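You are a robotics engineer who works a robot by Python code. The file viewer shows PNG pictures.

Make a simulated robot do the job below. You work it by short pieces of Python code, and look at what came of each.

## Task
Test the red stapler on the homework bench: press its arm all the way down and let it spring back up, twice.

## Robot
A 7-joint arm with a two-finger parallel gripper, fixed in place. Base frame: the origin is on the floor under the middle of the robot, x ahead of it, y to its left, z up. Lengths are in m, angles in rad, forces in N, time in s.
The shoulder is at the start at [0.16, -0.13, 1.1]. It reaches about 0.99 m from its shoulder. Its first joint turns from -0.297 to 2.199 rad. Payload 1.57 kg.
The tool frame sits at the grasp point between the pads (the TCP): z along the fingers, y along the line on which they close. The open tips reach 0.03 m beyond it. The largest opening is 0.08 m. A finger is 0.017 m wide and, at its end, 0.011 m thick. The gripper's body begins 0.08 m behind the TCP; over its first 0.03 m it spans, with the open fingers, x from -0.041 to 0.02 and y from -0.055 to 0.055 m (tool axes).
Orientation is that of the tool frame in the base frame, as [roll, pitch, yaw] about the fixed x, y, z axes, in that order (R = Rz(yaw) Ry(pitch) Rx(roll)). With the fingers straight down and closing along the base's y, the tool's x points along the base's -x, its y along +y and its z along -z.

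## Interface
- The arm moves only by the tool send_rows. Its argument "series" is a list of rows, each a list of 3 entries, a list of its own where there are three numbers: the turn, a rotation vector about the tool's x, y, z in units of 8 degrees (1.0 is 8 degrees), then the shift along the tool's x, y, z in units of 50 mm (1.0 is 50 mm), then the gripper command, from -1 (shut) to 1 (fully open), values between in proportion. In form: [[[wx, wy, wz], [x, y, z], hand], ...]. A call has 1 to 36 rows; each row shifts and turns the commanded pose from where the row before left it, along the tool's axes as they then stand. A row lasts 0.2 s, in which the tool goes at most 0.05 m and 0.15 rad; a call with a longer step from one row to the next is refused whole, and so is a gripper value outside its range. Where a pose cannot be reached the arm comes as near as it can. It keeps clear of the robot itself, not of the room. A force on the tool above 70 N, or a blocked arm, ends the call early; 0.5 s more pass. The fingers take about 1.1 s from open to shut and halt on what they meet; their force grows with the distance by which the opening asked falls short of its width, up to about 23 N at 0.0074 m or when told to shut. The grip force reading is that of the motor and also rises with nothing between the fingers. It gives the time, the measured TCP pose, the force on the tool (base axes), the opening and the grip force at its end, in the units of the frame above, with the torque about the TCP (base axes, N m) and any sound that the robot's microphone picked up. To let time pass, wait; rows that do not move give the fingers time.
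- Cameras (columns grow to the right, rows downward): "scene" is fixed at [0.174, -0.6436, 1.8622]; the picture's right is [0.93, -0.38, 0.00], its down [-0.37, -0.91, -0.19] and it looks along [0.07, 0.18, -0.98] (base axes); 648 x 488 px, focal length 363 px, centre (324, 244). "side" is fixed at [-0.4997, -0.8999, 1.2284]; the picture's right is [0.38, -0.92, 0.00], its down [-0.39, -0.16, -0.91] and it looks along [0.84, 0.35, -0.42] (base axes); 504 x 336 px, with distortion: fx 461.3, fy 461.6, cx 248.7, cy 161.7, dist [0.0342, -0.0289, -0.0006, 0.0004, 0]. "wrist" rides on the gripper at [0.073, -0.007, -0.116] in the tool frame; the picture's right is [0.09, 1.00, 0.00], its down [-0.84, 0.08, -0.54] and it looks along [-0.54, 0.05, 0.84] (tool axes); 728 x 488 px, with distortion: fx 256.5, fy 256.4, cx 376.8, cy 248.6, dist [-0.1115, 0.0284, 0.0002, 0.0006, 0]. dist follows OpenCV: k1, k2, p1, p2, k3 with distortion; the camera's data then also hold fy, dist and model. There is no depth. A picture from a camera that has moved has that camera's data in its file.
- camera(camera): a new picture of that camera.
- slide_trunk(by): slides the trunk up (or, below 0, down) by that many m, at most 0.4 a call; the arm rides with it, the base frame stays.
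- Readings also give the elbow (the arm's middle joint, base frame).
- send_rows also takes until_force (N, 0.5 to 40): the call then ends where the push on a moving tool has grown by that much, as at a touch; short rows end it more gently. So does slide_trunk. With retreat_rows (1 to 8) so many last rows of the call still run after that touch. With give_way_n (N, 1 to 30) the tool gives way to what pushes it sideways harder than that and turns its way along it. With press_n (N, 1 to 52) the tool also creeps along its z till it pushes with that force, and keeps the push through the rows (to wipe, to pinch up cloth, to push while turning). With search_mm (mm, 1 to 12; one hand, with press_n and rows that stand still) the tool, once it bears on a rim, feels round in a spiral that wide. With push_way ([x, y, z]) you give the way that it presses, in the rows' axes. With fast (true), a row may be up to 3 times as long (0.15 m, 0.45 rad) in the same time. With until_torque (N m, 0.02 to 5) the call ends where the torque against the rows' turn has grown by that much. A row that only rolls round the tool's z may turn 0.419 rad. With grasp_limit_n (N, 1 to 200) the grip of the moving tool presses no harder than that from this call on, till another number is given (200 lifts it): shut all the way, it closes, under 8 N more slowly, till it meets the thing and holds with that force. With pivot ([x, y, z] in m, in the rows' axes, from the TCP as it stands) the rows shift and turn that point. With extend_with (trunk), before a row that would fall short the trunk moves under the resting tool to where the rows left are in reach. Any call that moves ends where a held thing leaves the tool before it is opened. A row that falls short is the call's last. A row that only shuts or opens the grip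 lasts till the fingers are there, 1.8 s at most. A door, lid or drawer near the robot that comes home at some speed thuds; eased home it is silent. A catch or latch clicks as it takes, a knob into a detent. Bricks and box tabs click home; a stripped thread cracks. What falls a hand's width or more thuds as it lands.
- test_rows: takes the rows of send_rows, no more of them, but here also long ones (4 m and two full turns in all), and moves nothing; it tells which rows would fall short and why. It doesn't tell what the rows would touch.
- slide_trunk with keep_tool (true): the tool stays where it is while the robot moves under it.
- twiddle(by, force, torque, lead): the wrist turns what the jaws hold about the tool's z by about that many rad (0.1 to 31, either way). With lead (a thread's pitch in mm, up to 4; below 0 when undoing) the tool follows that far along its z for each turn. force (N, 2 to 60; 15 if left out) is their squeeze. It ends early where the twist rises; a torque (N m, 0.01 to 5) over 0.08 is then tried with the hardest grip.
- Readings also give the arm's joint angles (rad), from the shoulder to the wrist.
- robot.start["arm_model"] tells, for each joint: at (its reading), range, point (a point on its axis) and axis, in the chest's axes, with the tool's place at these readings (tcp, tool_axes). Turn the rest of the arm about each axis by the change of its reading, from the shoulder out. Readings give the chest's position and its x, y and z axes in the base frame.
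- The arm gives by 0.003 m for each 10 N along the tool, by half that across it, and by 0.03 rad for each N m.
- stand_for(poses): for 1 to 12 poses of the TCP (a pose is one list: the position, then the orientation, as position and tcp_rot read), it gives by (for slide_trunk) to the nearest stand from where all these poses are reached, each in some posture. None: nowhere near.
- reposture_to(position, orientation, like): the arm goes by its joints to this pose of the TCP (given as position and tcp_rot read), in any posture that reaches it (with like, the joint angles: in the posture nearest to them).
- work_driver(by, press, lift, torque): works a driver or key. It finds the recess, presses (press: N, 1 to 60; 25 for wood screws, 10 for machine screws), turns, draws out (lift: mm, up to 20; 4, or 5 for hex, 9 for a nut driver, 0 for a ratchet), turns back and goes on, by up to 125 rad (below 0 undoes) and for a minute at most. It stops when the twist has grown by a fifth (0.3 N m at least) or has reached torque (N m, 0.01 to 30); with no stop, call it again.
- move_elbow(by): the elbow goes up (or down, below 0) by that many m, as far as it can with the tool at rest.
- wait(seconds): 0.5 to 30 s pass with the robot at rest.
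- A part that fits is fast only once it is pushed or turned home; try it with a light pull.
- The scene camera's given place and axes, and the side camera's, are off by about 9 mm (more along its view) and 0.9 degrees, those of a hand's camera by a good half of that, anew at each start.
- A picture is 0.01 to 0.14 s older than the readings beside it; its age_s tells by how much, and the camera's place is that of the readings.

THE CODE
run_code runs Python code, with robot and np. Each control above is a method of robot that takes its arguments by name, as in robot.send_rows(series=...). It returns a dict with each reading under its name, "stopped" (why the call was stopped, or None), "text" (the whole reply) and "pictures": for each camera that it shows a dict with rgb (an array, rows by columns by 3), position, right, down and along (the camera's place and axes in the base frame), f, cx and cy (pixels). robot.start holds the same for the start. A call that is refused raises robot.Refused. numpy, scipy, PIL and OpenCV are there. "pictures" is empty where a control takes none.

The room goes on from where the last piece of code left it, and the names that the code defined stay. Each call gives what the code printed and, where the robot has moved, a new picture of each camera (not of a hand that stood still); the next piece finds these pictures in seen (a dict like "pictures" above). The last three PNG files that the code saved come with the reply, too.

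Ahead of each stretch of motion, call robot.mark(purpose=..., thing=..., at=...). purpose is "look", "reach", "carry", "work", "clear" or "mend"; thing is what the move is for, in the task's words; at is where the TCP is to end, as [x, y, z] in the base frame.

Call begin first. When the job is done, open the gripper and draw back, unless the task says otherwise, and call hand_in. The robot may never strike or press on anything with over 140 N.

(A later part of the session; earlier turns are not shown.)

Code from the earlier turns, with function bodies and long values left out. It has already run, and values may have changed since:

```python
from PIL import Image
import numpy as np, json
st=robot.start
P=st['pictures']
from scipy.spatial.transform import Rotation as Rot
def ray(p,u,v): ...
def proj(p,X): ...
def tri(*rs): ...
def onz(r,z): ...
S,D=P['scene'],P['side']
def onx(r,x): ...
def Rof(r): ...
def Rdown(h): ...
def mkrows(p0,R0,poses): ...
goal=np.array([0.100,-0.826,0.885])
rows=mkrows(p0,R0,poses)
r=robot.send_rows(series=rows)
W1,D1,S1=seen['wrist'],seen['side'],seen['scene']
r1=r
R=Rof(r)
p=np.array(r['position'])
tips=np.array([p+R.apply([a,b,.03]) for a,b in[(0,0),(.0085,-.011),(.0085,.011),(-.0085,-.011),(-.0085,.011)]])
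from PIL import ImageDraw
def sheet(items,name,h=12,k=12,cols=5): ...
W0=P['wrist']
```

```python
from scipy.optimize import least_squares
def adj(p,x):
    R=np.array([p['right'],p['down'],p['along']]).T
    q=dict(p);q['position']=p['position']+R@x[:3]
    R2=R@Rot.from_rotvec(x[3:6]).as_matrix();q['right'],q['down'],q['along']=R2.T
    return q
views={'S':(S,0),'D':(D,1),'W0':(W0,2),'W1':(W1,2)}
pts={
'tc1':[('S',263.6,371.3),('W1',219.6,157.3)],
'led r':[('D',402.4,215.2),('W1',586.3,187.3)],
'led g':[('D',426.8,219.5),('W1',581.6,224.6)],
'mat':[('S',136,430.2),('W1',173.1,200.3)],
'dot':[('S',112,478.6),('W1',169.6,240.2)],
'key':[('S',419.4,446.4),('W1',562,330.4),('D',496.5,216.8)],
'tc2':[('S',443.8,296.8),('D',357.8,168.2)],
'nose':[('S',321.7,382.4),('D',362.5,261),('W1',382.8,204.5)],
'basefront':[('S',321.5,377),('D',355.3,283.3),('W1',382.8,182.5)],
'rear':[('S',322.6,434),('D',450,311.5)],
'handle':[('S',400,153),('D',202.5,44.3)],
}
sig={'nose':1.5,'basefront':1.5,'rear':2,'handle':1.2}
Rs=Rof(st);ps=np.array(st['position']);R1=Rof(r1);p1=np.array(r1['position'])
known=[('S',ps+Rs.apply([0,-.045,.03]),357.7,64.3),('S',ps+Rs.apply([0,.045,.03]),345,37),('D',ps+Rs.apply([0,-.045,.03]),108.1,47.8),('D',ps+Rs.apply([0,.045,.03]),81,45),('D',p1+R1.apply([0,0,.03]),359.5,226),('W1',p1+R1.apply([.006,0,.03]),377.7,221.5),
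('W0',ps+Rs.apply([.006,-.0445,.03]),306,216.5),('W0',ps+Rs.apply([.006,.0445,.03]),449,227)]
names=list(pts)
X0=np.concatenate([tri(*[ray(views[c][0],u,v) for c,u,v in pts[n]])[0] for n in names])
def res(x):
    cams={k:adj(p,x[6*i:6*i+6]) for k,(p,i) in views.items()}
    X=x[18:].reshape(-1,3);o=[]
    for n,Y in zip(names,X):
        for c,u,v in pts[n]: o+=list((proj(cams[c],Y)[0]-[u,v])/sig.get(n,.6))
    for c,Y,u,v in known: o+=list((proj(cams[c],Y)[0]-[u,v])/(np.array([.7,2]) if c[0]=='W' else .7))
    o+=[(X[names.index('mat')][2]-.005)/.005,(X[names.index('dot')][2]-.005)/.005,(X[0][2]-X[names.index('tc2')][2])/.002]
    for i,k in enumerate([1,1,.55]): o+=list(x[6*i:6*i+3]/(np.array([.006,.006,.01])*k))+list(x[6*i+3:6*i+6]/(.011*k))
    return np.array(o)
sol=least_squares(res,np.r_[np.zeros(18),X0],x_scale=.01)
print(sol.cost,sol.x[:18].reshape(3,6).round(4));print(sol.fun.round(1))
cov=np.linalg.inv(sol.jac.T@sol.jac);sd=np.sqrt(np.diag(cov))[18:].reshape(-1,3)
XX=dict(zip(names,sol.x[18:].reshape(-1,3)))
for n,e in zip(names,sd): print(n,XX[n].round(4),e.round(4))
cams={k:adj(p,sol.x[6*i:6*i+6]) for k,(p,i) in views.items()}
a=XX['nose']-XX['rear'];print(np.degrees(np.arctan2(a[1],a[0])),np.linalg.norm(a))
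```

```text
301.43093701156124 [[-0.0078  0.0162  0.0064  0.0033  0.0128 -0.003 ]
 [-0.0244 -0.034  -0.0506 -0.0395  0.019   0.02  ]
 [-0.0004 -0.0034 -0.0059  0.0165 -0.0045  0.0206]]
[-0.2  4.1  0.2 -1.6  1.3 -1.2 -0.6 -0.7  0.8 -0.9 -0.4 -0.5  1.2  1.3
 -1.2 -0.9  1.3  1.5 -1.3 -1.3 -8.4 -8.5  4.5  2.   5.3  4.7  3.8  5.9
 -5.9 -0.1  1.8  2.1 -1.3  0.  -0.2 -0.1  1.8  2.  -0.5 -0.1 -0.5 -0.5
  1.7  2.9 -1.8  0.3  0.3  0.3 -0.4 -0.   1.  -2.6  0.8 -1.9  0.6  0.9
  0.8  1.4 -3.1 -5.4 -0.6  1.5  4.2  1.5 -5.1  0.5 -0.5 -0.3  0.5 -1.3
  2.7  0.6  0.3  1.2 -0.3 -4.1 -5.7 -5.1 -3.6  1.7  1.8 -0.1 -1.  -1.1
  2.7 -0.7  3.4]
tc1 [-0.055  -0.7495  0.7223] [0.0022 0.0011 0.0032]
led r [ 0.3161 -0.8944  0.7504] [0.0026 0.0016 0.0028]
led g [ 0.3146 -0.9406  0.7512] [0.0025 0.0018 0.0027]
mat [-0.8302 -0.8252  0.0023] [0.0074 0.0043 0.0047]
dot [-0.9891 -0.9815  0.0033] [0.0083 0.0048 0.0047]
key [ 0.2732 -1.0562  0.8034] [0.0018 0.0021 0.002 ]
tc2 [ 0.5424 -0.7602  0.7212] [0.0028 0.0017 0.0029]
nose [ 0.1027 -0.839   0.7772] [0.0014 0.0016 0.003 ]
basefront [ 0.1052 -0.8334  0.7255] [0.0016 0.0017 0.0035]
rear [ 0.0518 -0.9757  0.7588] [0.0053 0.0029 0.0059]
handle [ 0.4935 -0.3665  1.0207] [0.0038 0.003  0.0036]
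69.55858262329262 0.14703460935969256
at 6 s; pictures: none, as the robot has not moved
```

```python
pts['key']=pts['key'][:2]
sol=least_squares(res,np.r_[np.zeros(18),X0],x_scale=.01)
print(sol.cost,sol.x[:18].reshape(3,6).round(4));print(sol.fun.round(1))
cov=np.linalg.inv(sol.jac.T@sol.jac);sd=np.sqrt(np.diag(cov))[18:].reshape(-1,3)
XX=dict(zip(names,sol.x[18:].reshape(-1,3)))
for n,e in zip(names,sd): print(n,XX[n].round(4),e.round(4))
cams={k:adj(p,sol.x[6*i:6*i+6]) for k,(p,i) in views.items()}
a=XX['nose']-XX['rear'];print(np.degrees(np.arctan2(a[1],a[0])),np.linalg.norm(a))
ax=np.r_[a[:2]/np.linalg.norm(a[:2]),0];nn=np.cross([0,0,1],ax)
def onplane(r):
    o,d=r;X=o+d*((XX['nose']-o)@nn)/(d@nn);return X.round(4),round(float((XX['nose']-X)@ax),4)
for u,v in [(285,190),(350,210),(420,240),(500,280),(700,400),(900,540),(1030,640)]:
    print(onplane(ray(cams['D'],335+u/9-.5,240+v/9-.5)))
print('anvil',onplane(ray(cams['D'],335+320/9-.5,240+445/9-.5)))
print('width',onz(ray(cams['W1'],364.5,218),XX['nose'][2]),onz(ray(cams['W1'],400.7,220),XX['nose'][2]))
```

```text
8.169091368355785 [[ 0.0001  0.0033 -0.0108 -0.0112  0.0103 -0.0123]
 [ 0.0008 -0.0024  0.0007 -0.0053 -0.0036  0.0024]
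 [-0.0002 -0.0043  0.0007  0.0052 -0.0054  0.0051]]
[ 0.4  1.  -0.1 -0.3  0.1 -0.1 -0.  -0.1 -0.6  0.7  0.3  0.4  0.2 -0.
 -0.2  0.1  0.2  0.2 -0.2 -0.1 -0.2  0.3  0.1 -0.1 -0.2 -0.4  0.3  0.1
 -0.5 -0.4 -0.1  0.1  0.2  0.2 -0.4 -0.1  0.7 -0.1 -0.1 -0.3 -0.5 -0.8
  0.4 -0.1 -0.  -0.   0.   0.  -0.  -0.4  0.4  0.  -0.2 -0.2  0.   0.2
 -0.  -0.6 -0.2  0.3  0.7 -0.3 -0.7 -0.2 -0.1 -0.1 -0.1  0.   0.5 -1.1
 -1.   0.9 -1.1  0.1 -0.4  0.1 -0.5 -0.3  0.2 -0.1 -1.3  0.1  0.9 -0.9
  0.8]
tc1 [-0.0491 -0.7571  0.7342] [0.0022 0.0011 0.0031]
led r [ 0.2896 -0.8785  0.7765] [0.0023 0.0015 0.0026]
led g [ 0.2903 -0.9202  0.7758] [0.0023 0.0018 0.0025]
mat [-0.8447 -0.8517  0.0043] [0.0075 0.0046 0.0047]
dot [-1.0068 -1.0127  0.0046] [0.0085 0.0052 0.0047]
key [ 0.2954 -1.1061  0.764 ] [0.0022 0.0031 0.0028]
tc2 [ 0.5471 -0.7531  0.7344] [0.0028 0.0017 0.0029]
nose [ 0.1028 -0.8368  0.7908] [0.0013 0.0015 0.0027]
basefront [ 0.1047 -0.8314  0.7454] [0.0015 0.0015 0.0031]
rear [ 0.0545 -0.9649  0.7788] [0.0053 0.0027 0.0054]
handle [ 0.5036 -0.3608  1.0145] [0.0037 0.003  0.0034]
69.35405789445042 0.13741259210753276
(array([ 0.1006, -0.8425,  0.795 ]), 0.0061)
(array([ 0.0964, -0.8537,  0.7971]), 0.0181)
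(array([ 0.0919, -0.8656,  0.7977]), 0.0308)
(array([ 0.0869, -0.879 ,  0.7973]), 0.0452)
(array([ 0.0746, -0.9116,  0.7927]), 0.08)
(array([ 0.0628, -0.9428,  0.7849]), 0.1133)
(array([ 0.0554, -0.9625,  0.7784]), 0.1343)
anvil (array([ 0.0964, -0.8539,  0.7476]), 0.0183)
width [ 0.0836 -0.844   0.7908] [ 0.1137 -0.8552  0.7908]
at 6 s; pictures: none, as the robot has not moved
```

```python
Rp=Rdown(np.radians(68.5))
top=np.array([0.0958,-0.8565,0.836])
robot.mark(purpose='reach',thing="red stapler's arm",at=top.tolist())
pc=np.array(r['position']);Rc=Rof(r)
poses=[]
for fx,fz in [(.2,.12),(.55,.38),(.85,.66),(1,.88),(1,1)]:
    q=pc+(top-pc)*[fx,fx,fz];poses.append((q,Rp,-1))
r=robot.send_rows(series=mkrows(pc,Rc,poses));print(r['text'])
if not r['stopped'] and np.linalg.norm(np.array(r['position'])-top)<.003:
    bot=top+ax*.004+[0,0,-.034]
    robot.mark(purpose='work',thing="red stapler's arm",at=bot.tolist())
    ds=np.r_[np.arange(1,7)*.004,.024+np.arange(1,13)*.0025]
    press=[(top+ax*.004*np.clip((d-.009)/.022,0,1)+[0,0,-d],Rp,-1) for d in ds]
    r=robot.send_rows(series=mkrows(r['position'],Rof(r),press),until_force=30);print(r['text'])
    c=robot.camera(camera='side')['pictures']['side']
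    Image.fromarray(c['rgb']).crop((335,240,475,336)).resize((1260,864),Image.BICUBIC).save('b.png')
```

```text
time_s: 7.9
position: [0.0946, -0.854, 0.8351]
tcp_rot: [3.137, 0.003, 1.197]
force: [0.3, 0.1, -0.4]
ft_torque: [0.01, 0.02, 0.04]
finger_gap: 0.0
gripper_force: 16.6
joint angles: [1.567, 1.248, -0.253, 0.827, 0.276, 1.089, 0.168]
elbow: [0.15, -0.5232, 1.1925]
joints allow a turn about the tool's z of: [2.967, -3.491]
trunk travel left (down, up): [-0.675, 0.115]
chest position: [0.159, -0.0017, 1.0999]
chest axes: [[1.0, 0.0, -0.0002], [0.0, 1.0, 0.0008], [0.0002, -0.0008, 1.0]]
time_s: 11.1
position: [0.0989, -0.855, 0.8145]
tcp_rot: [-3.136, 0.012, 1.196]
force: [-0.4, 0.6, 4.3]
ft_torque: [0.01, 0.07, -0.04]
finger_gap: 0.0
gripper_force: 16.8
joint angles: [1.559, 1.276, -0.255, 0.829, 0.274, 1.054, 0.176]
elbow: [0.1571, -0.5277, 1.18]
joints allow a turn about the tool's z of: [2.967, -3.491]
trunk travel left (down, up): [-0.675, 0.115]
chest position: [0.1589, -0.0016, 1.0996]
chest axes: [[1.0, 0.0, -0.0001], [0.0, 1.0, 0.0006], [0.0001, -0.0006, 1.0]]
heard: thud
stopped in row 14: the force on the tool changed by as much as was asked; the commanded pose now lies on the row's line, as far along as the tool got
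at 11 s; pictures: scene, wrist, side, b.png
```

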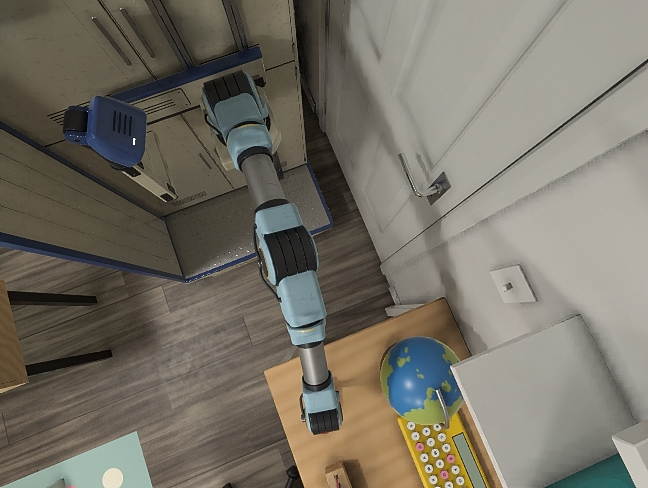

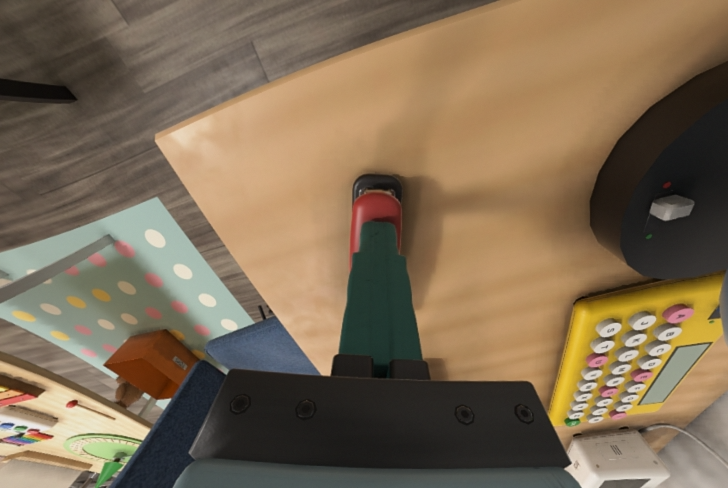

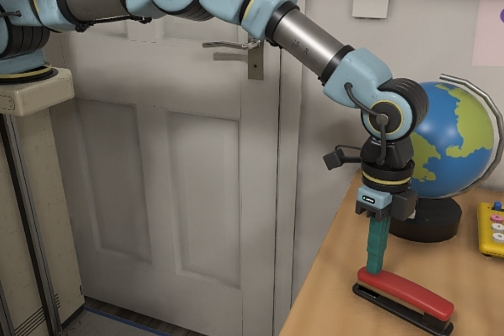

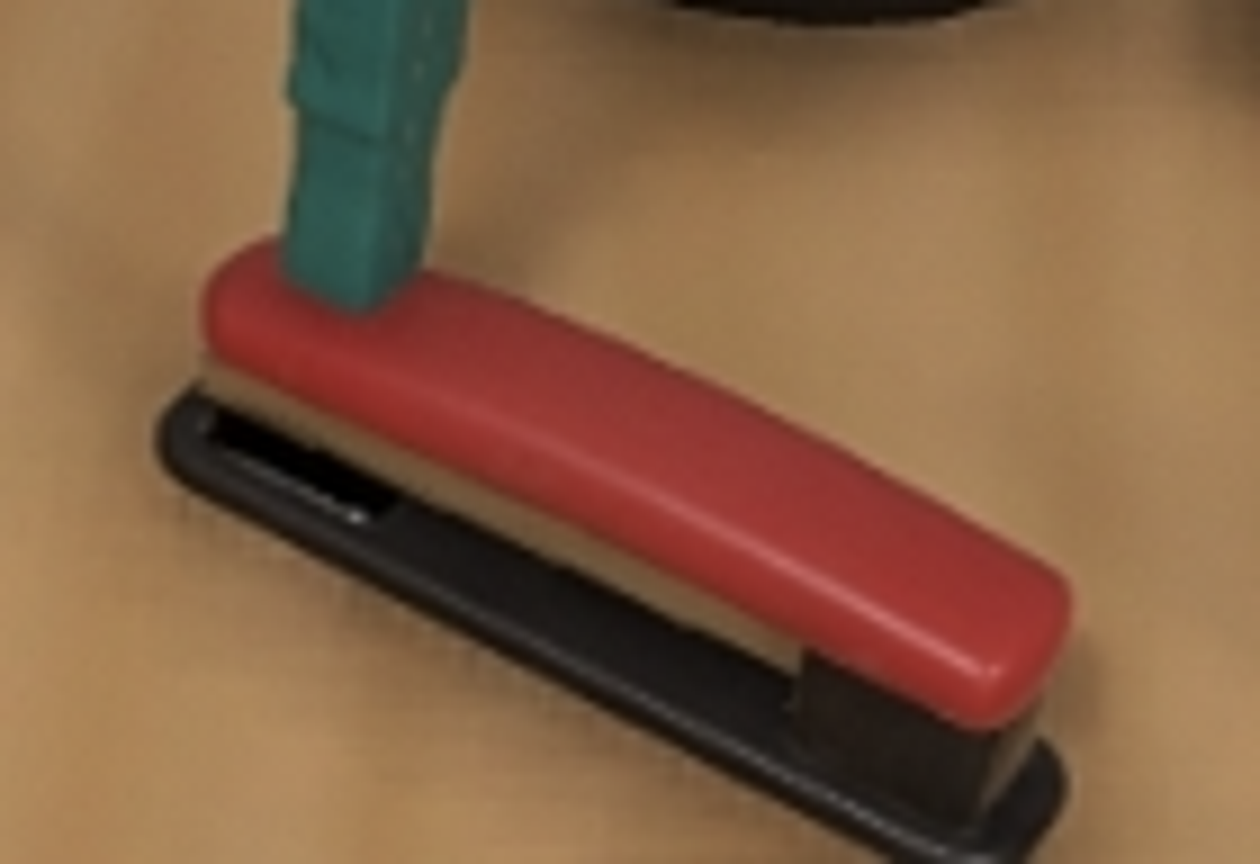

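```python
Dmid=c
robot.mark(purpose='work',thing="red stapler's arm",at=top.tolist())
pc=np.array(r['position']);Rc=Rof(r)
r=robot.send_rows(series=mkrows(pc,Rc,[(pc+(top+[0,0,.001]-pc)*f,Rp,-1) for f in (.3,.7,1)]));print(r['text'])
c=robot.camera(camera='side')['pictures']['side']
def crop(c): return np.array(Image.fromarray(c['rgb']).crop((335,240,475,336)).resize((840,576),Image.BICUBIC))
Image.fromarray(np.vstack([crop(D),crop(c)])).save('b.png')
```

```text
time_s: 12.1
position: [0.0938, -0.8567, 0.8351]
tcp_rot: [3.136, -0.017, 1.197]
force: [-0.1, -0.8, 0.0]
ft_torque: [0.02, 0.02, -0.02]
finger_gap: 0.0
gripper_force: 16.6
joint angles: [1.574, 1.267, -0.248, 0.784, 0.272, 1.129, 0.171]
elbow: [0.1473, -0.5253, 1.1846]
joints allow a turn about the tool's z of: [2.967, -3.491]
trunk travel left (down, up): [-0.675, 0.115]
chest position: [0.1589, -0.0016, 1.0999]
chest axes: [[1.0, 0.0, -0.0001], [0.0, 1.0, 0.0008], [0.0001, -0.0008, 1.0]]
at 12 s; pictures: scene, wrist, side, b.png
```

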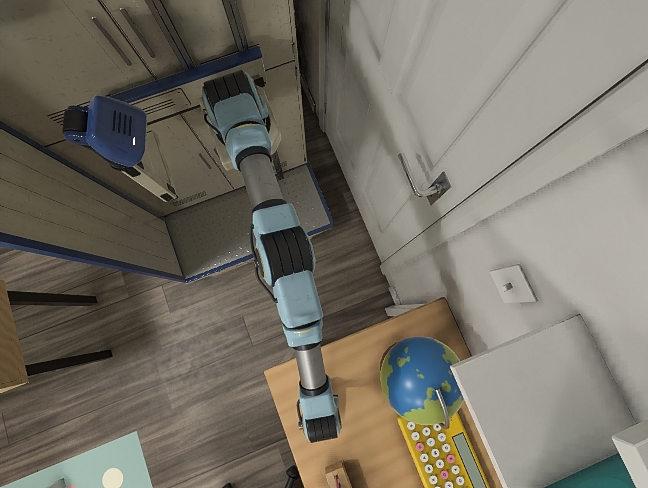

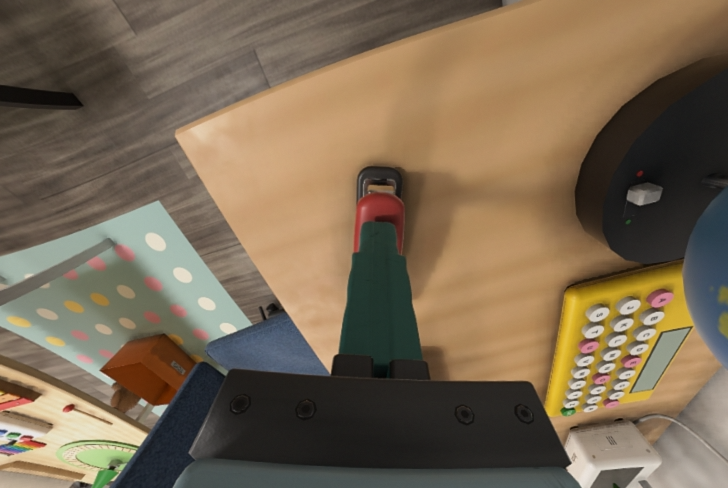

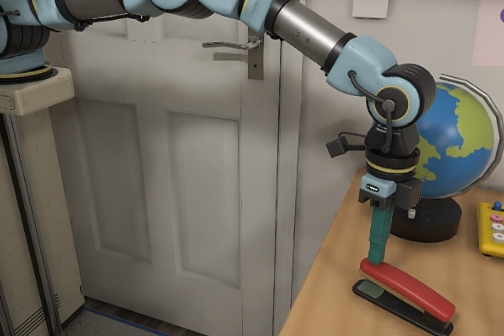

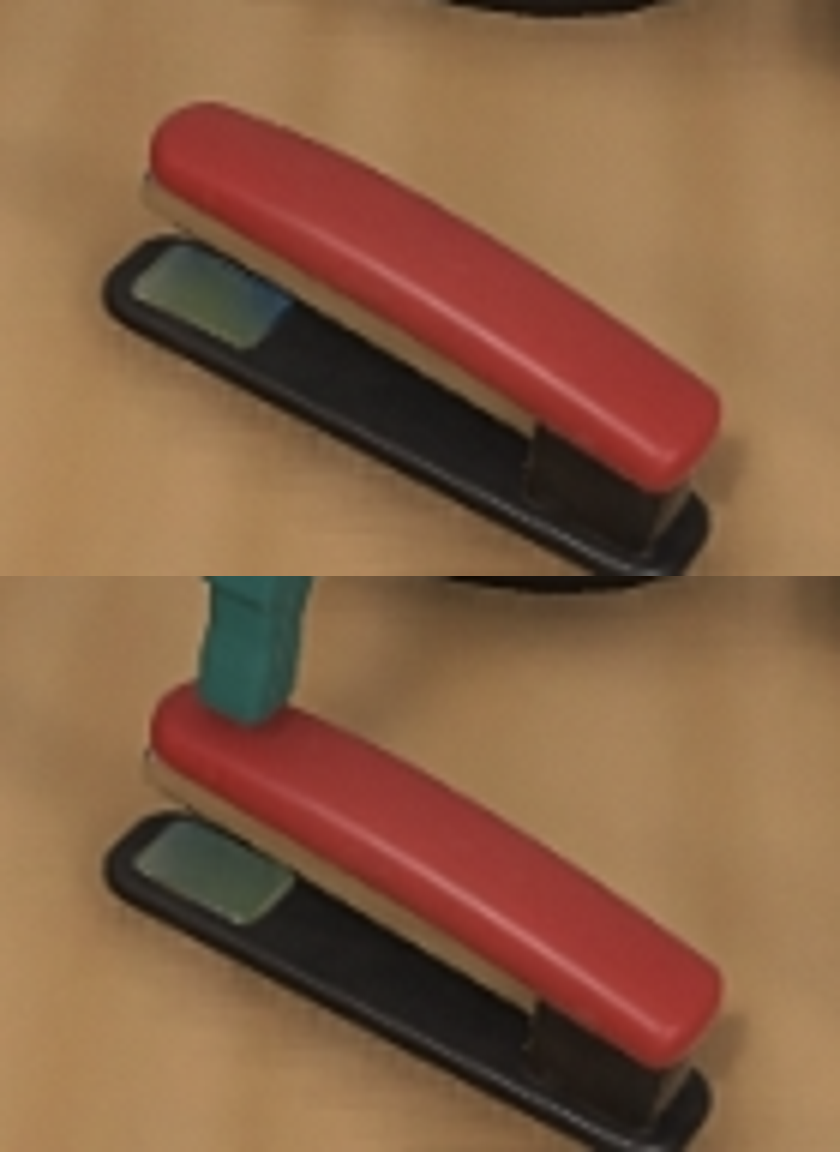

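```python
Dup=c
pc=np.array(r['position']);Rc=Rof(r)
Rh=Rc*Rot.from_rotvec((Rc.inv()*Rp).as_rotvec()*.5)
end=np.array([0.0962,-0.8535,0.795])
robot.mark(purpose='work',thing="red stapler's arm",at=[0.0965,-0.8535,0.805])
fs=[.12,.27,.42,.55,.66,.75,.83,.9,.96,1,1,1]
r=robot.send_rows(series=mkrows(pc,Rc,[(pc+(end-pc)*f,Rh,-1) for f in fs]));print(r['text'])
c=robot.camera(camera='side')['pictures']['side']
Image.fromarray(np.vstack([crop(Dmid),crop(c)])).save('b.png')
```

```text
time_s: 14.6
position: [0.0959, -0.8534, 0.8133]
tcp_rot: [3.137, 0.001, 1.197]
force: [0.9, 11.5, 38.3]
mean force: [0.63, 12.01, 37.84]
ft_torque: [0.07, -0.02, -0.03]
finger_gap: 0.0
gripper_force: 16.8
joint angles: [1.569, 1.285, -0.246, 0.817, 0.276, 1.063, 0.169]
elbow: [0.1536, -0.5281, 1.1739]
joints allow a turn about the tool's z of: [2.967, -3.491]
trunk travel left (down, up): [-0.675, 0.115]
chest position: [0.16, 0.0, 1.0997]
chest axes: [[1.0, 0.0, 0.0], [0.0, 1.0, -0.0011], [0.0, 0.0011, 1.0]]
heard: thud
at 15 s; pictures: scene, wrist, side, b.png
```

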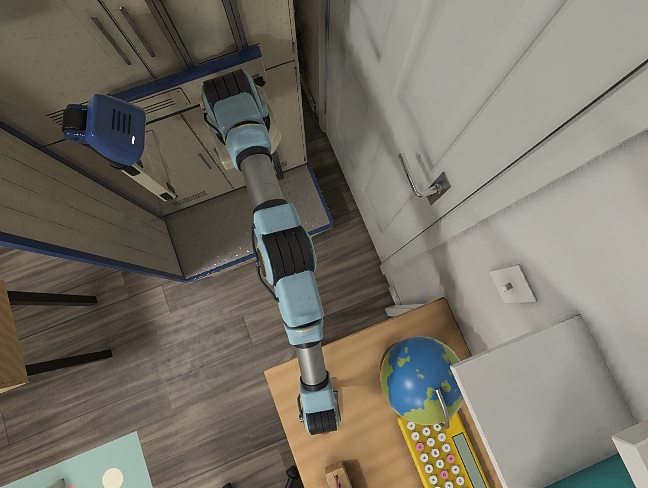

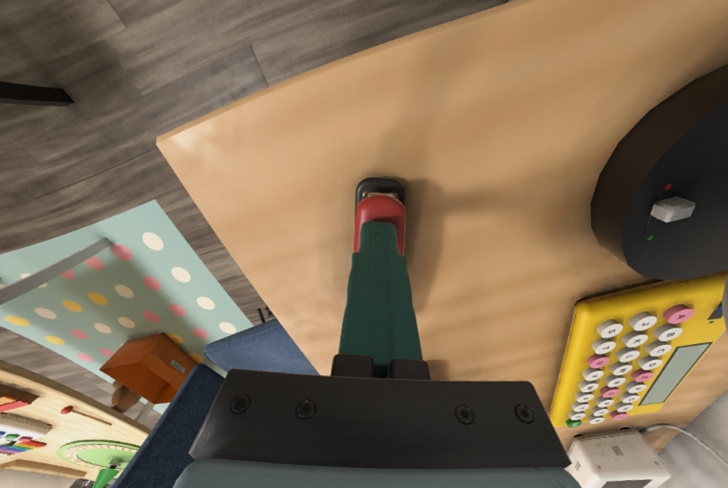

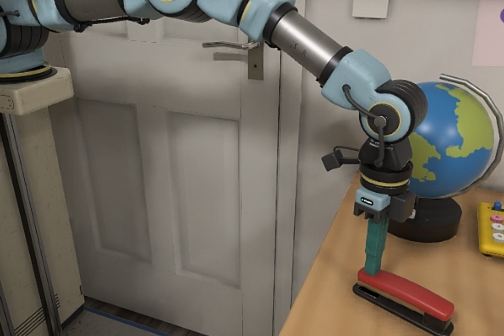

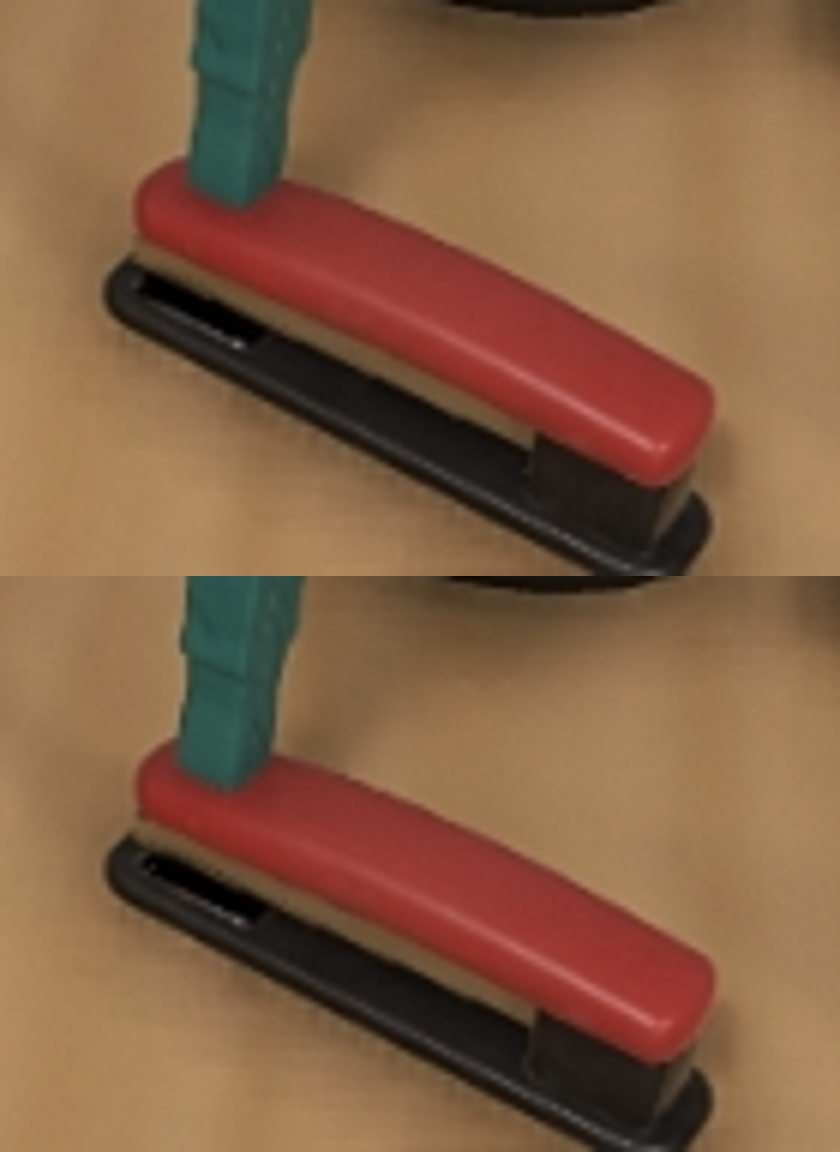

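```python
Ddown=c;Wd=seen['wrist']
def big(a,box,k,g=.6):
    a=(255*(np.asarray(a,float)/255)**g).astype(np.uint8)
    return Image.fromarray(a).crop(box).resize(((box[2]-box[0])*k,(box[3]-box[1])*k),Image.LANCZOS)
av=(Ddown['rgb'].astype(float)+seen['side']['rgb'])/2
box=(345,252,405,307)
Image.fromarray(np.hstack([big(D['rgb'],box,10),big(Dmid['rgb'],box,10),big(av,box,10)])).save('a.png')
big(Wd['rgb'],(345,170,415,235),14).save('b.png')
def redc(a):
    a=np.asarray(a,float)[250:330,345:460];m=np.clip((a[...,0]/(a[...,1]+1)-1.5)/1.0,0,1)*(a[...,0]>60)
    return [round(float((m[:,u-345]*np.arange(250,330)).sum()/m[:,u-345].sum()),2) for u in (390,400,420,440)]
for n,a in [('start',D['rgb']),('4N',Dmid['rgb']),('up',Dup['rgb']),('38N',av)]:print(n,redc(a))
```

```text
start [276.16, 281.59, 293.88, 307.41]
4N [283.2, 287.6, 297.22, 307.4]
up [275.97, 281.42, 293.82, 307.27]
38N [283.45, 287.69, 297.26, 307.41]
at 15 s; pictures: a.png, b.png
```

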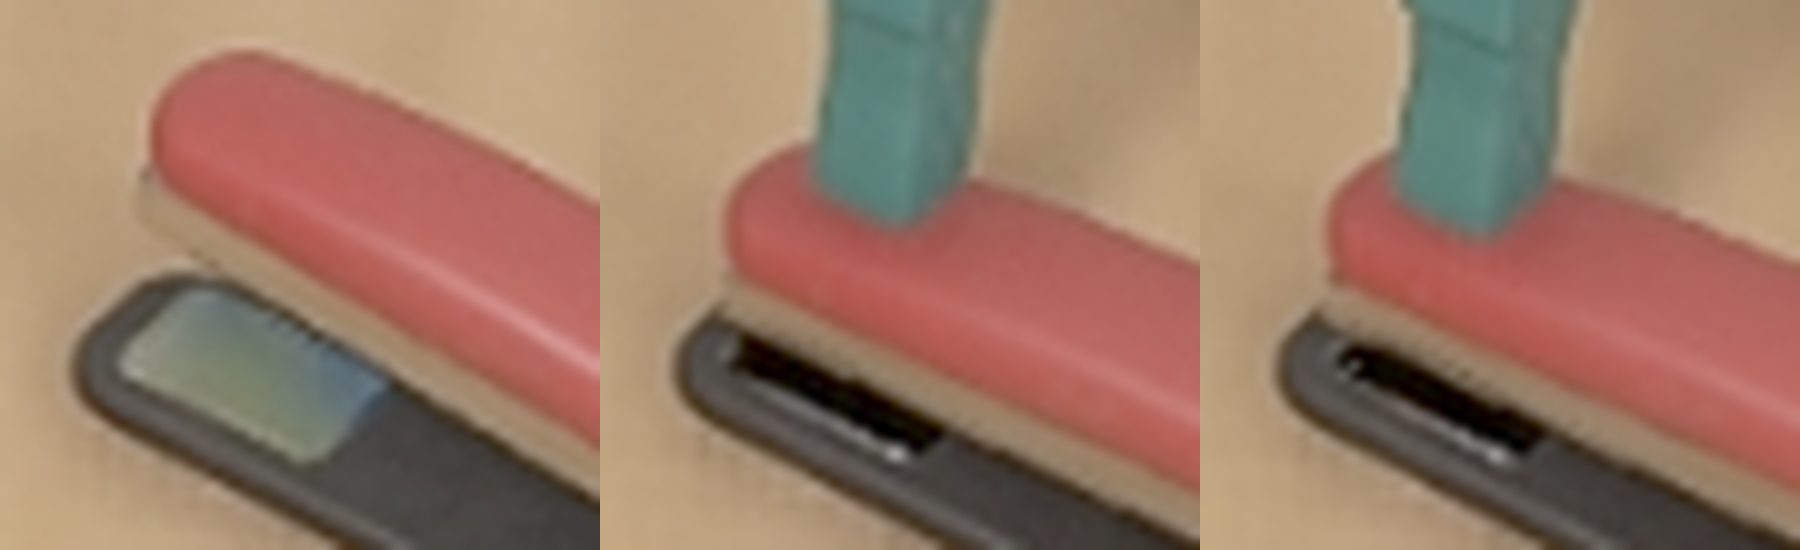

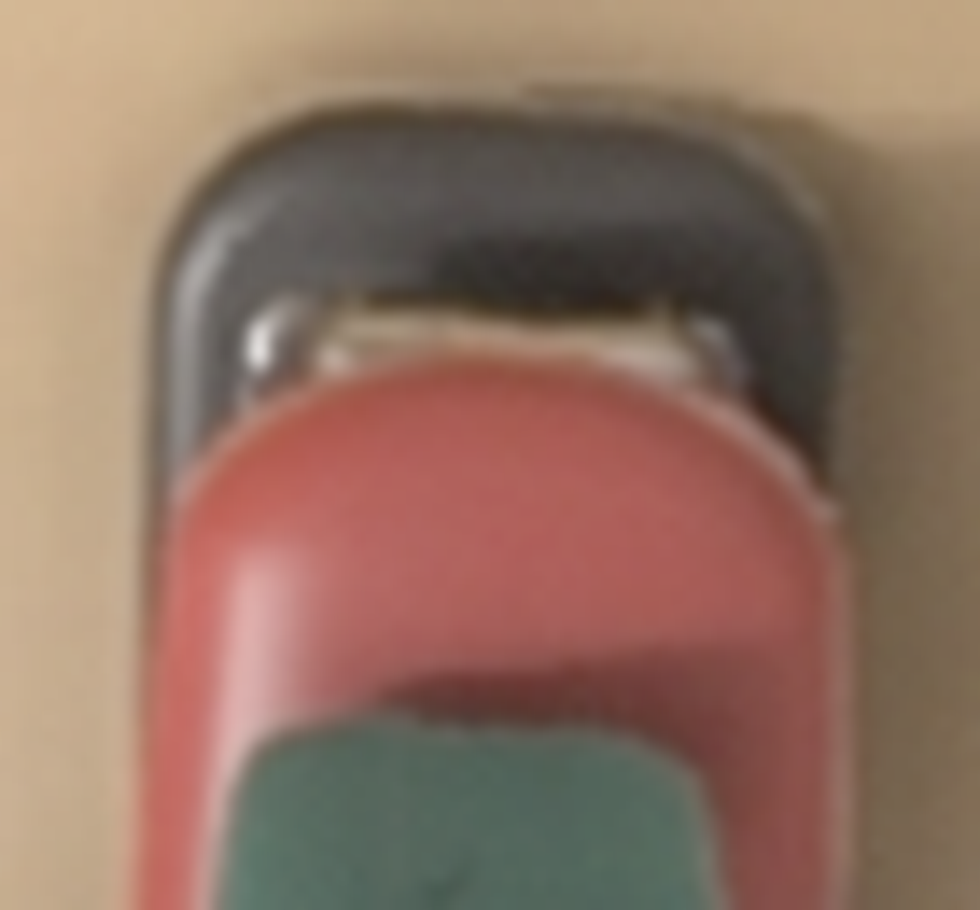

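```python
away=np.array([0.112,-0.79,0.935])
robot.mark(purpose='clear',thing='red stapler',at=away.tolist())
way=[([0.0962,-0.8535,0.803],-1),([0.096,-0.854,0.815],-1),([0.0953,-0.8555,0.829],-1),([0.0953,-0.8555,0.847],-1),([0.097,-0.849,0.870],-1),([0.101,-0.835,0.895],-.4),([0.106,-0.816,0.917],.3),([0.110,-0.799,0.930],1),(away,1)]
r=robot.send_rows(series=mkrows(end,Rof(r),[(q,Rof(r),g) for q,g in way]));print(r['text'])
c=robot.camera(camera='side')['pictures']['side']
print(redc(D['rgb']),redc(c['rgb']))
Image.fromarray(np.vstack([crop(D),crop(c)])).save('b.png')
```

```text
time_s: 17.0
position: [0.114, -0.7903, 0.9337]
tcp_rot: [3.139, -0.007, 1.192]
force: [-0.3, 0.6, 0.7]
ft_torque: [0.01, 0.0, -0.01]
finger_gap: 0.0798
gripper_force: 0.1
joint angles: [1.499, 0.918, -0.265, 1.236, 0.25, 1.026, 0.154]
elbow: [0.1712, -0.4736, 1.316]
joints allow a turn about the tool's z of: [3.316, -3.84]
trunk travel left (down, up): [-0.675, 0.115]
chest position: [0.1595, -0.0007, 1.0986]
chest axes: [[1.0, 0.0, -0.0002], [0.0, 1.0, 0.0007], [0.0002, -0.0007, 1.0]]
[276.16, 281.59, 293.88, 307.41] [275.96, 281.3, 293.65, 307.03]
at 17 s; pictures: scene, wrist, side, b.png
```

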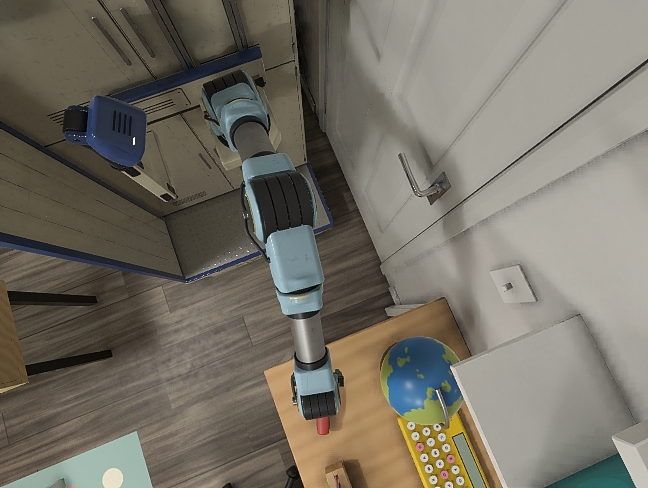

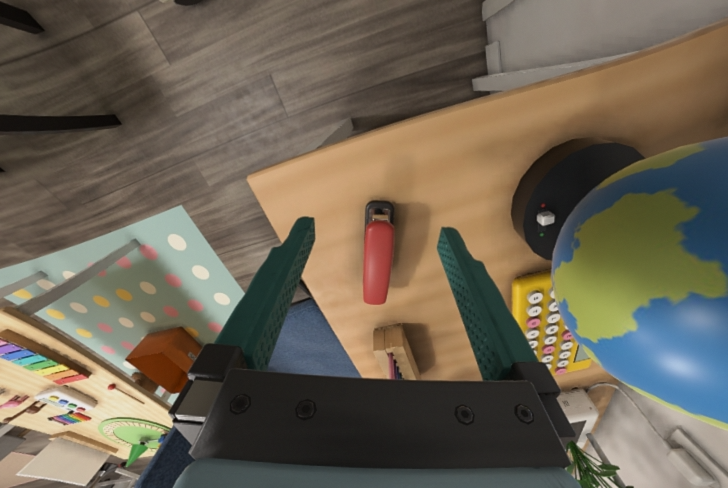

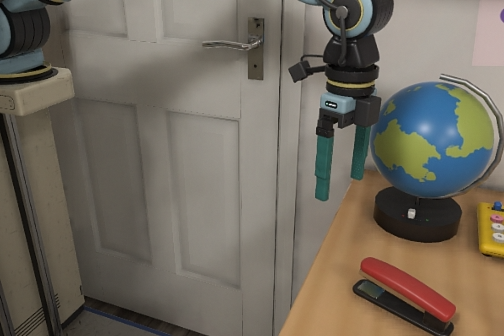

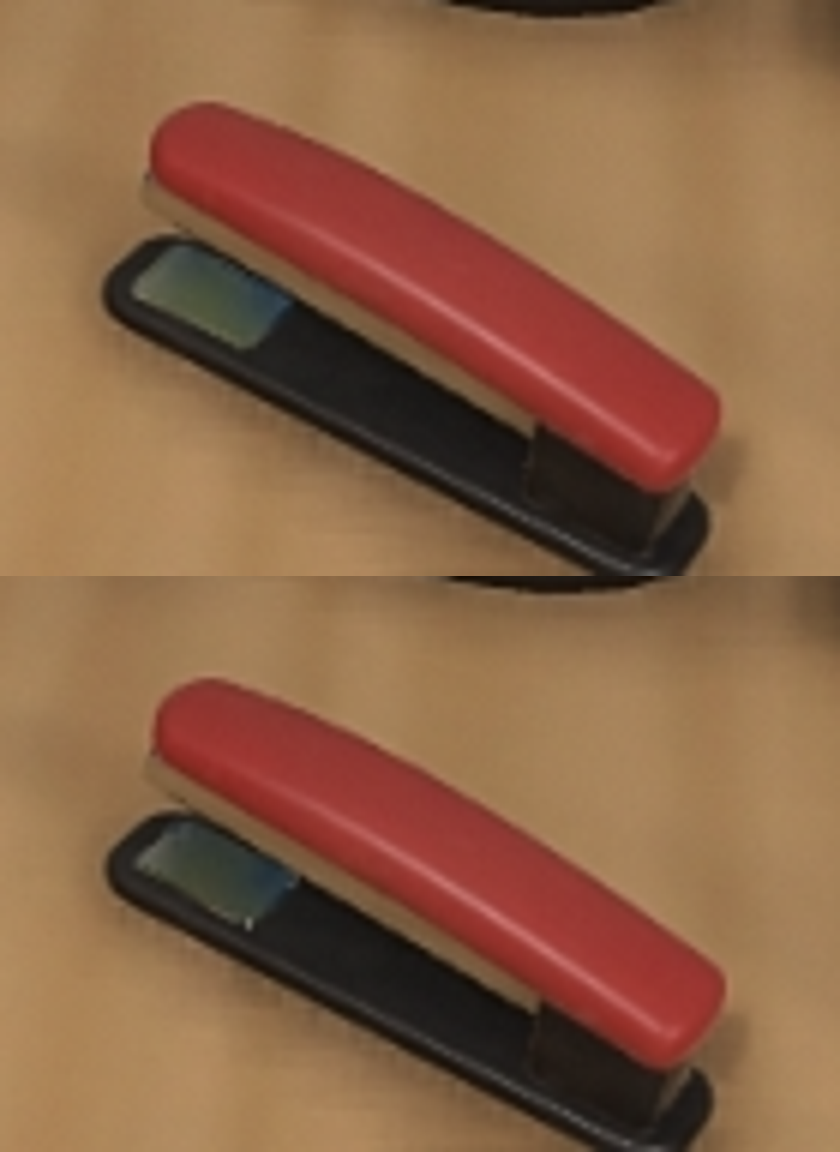

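Request:
hand_in()

```text
Handed in.
```

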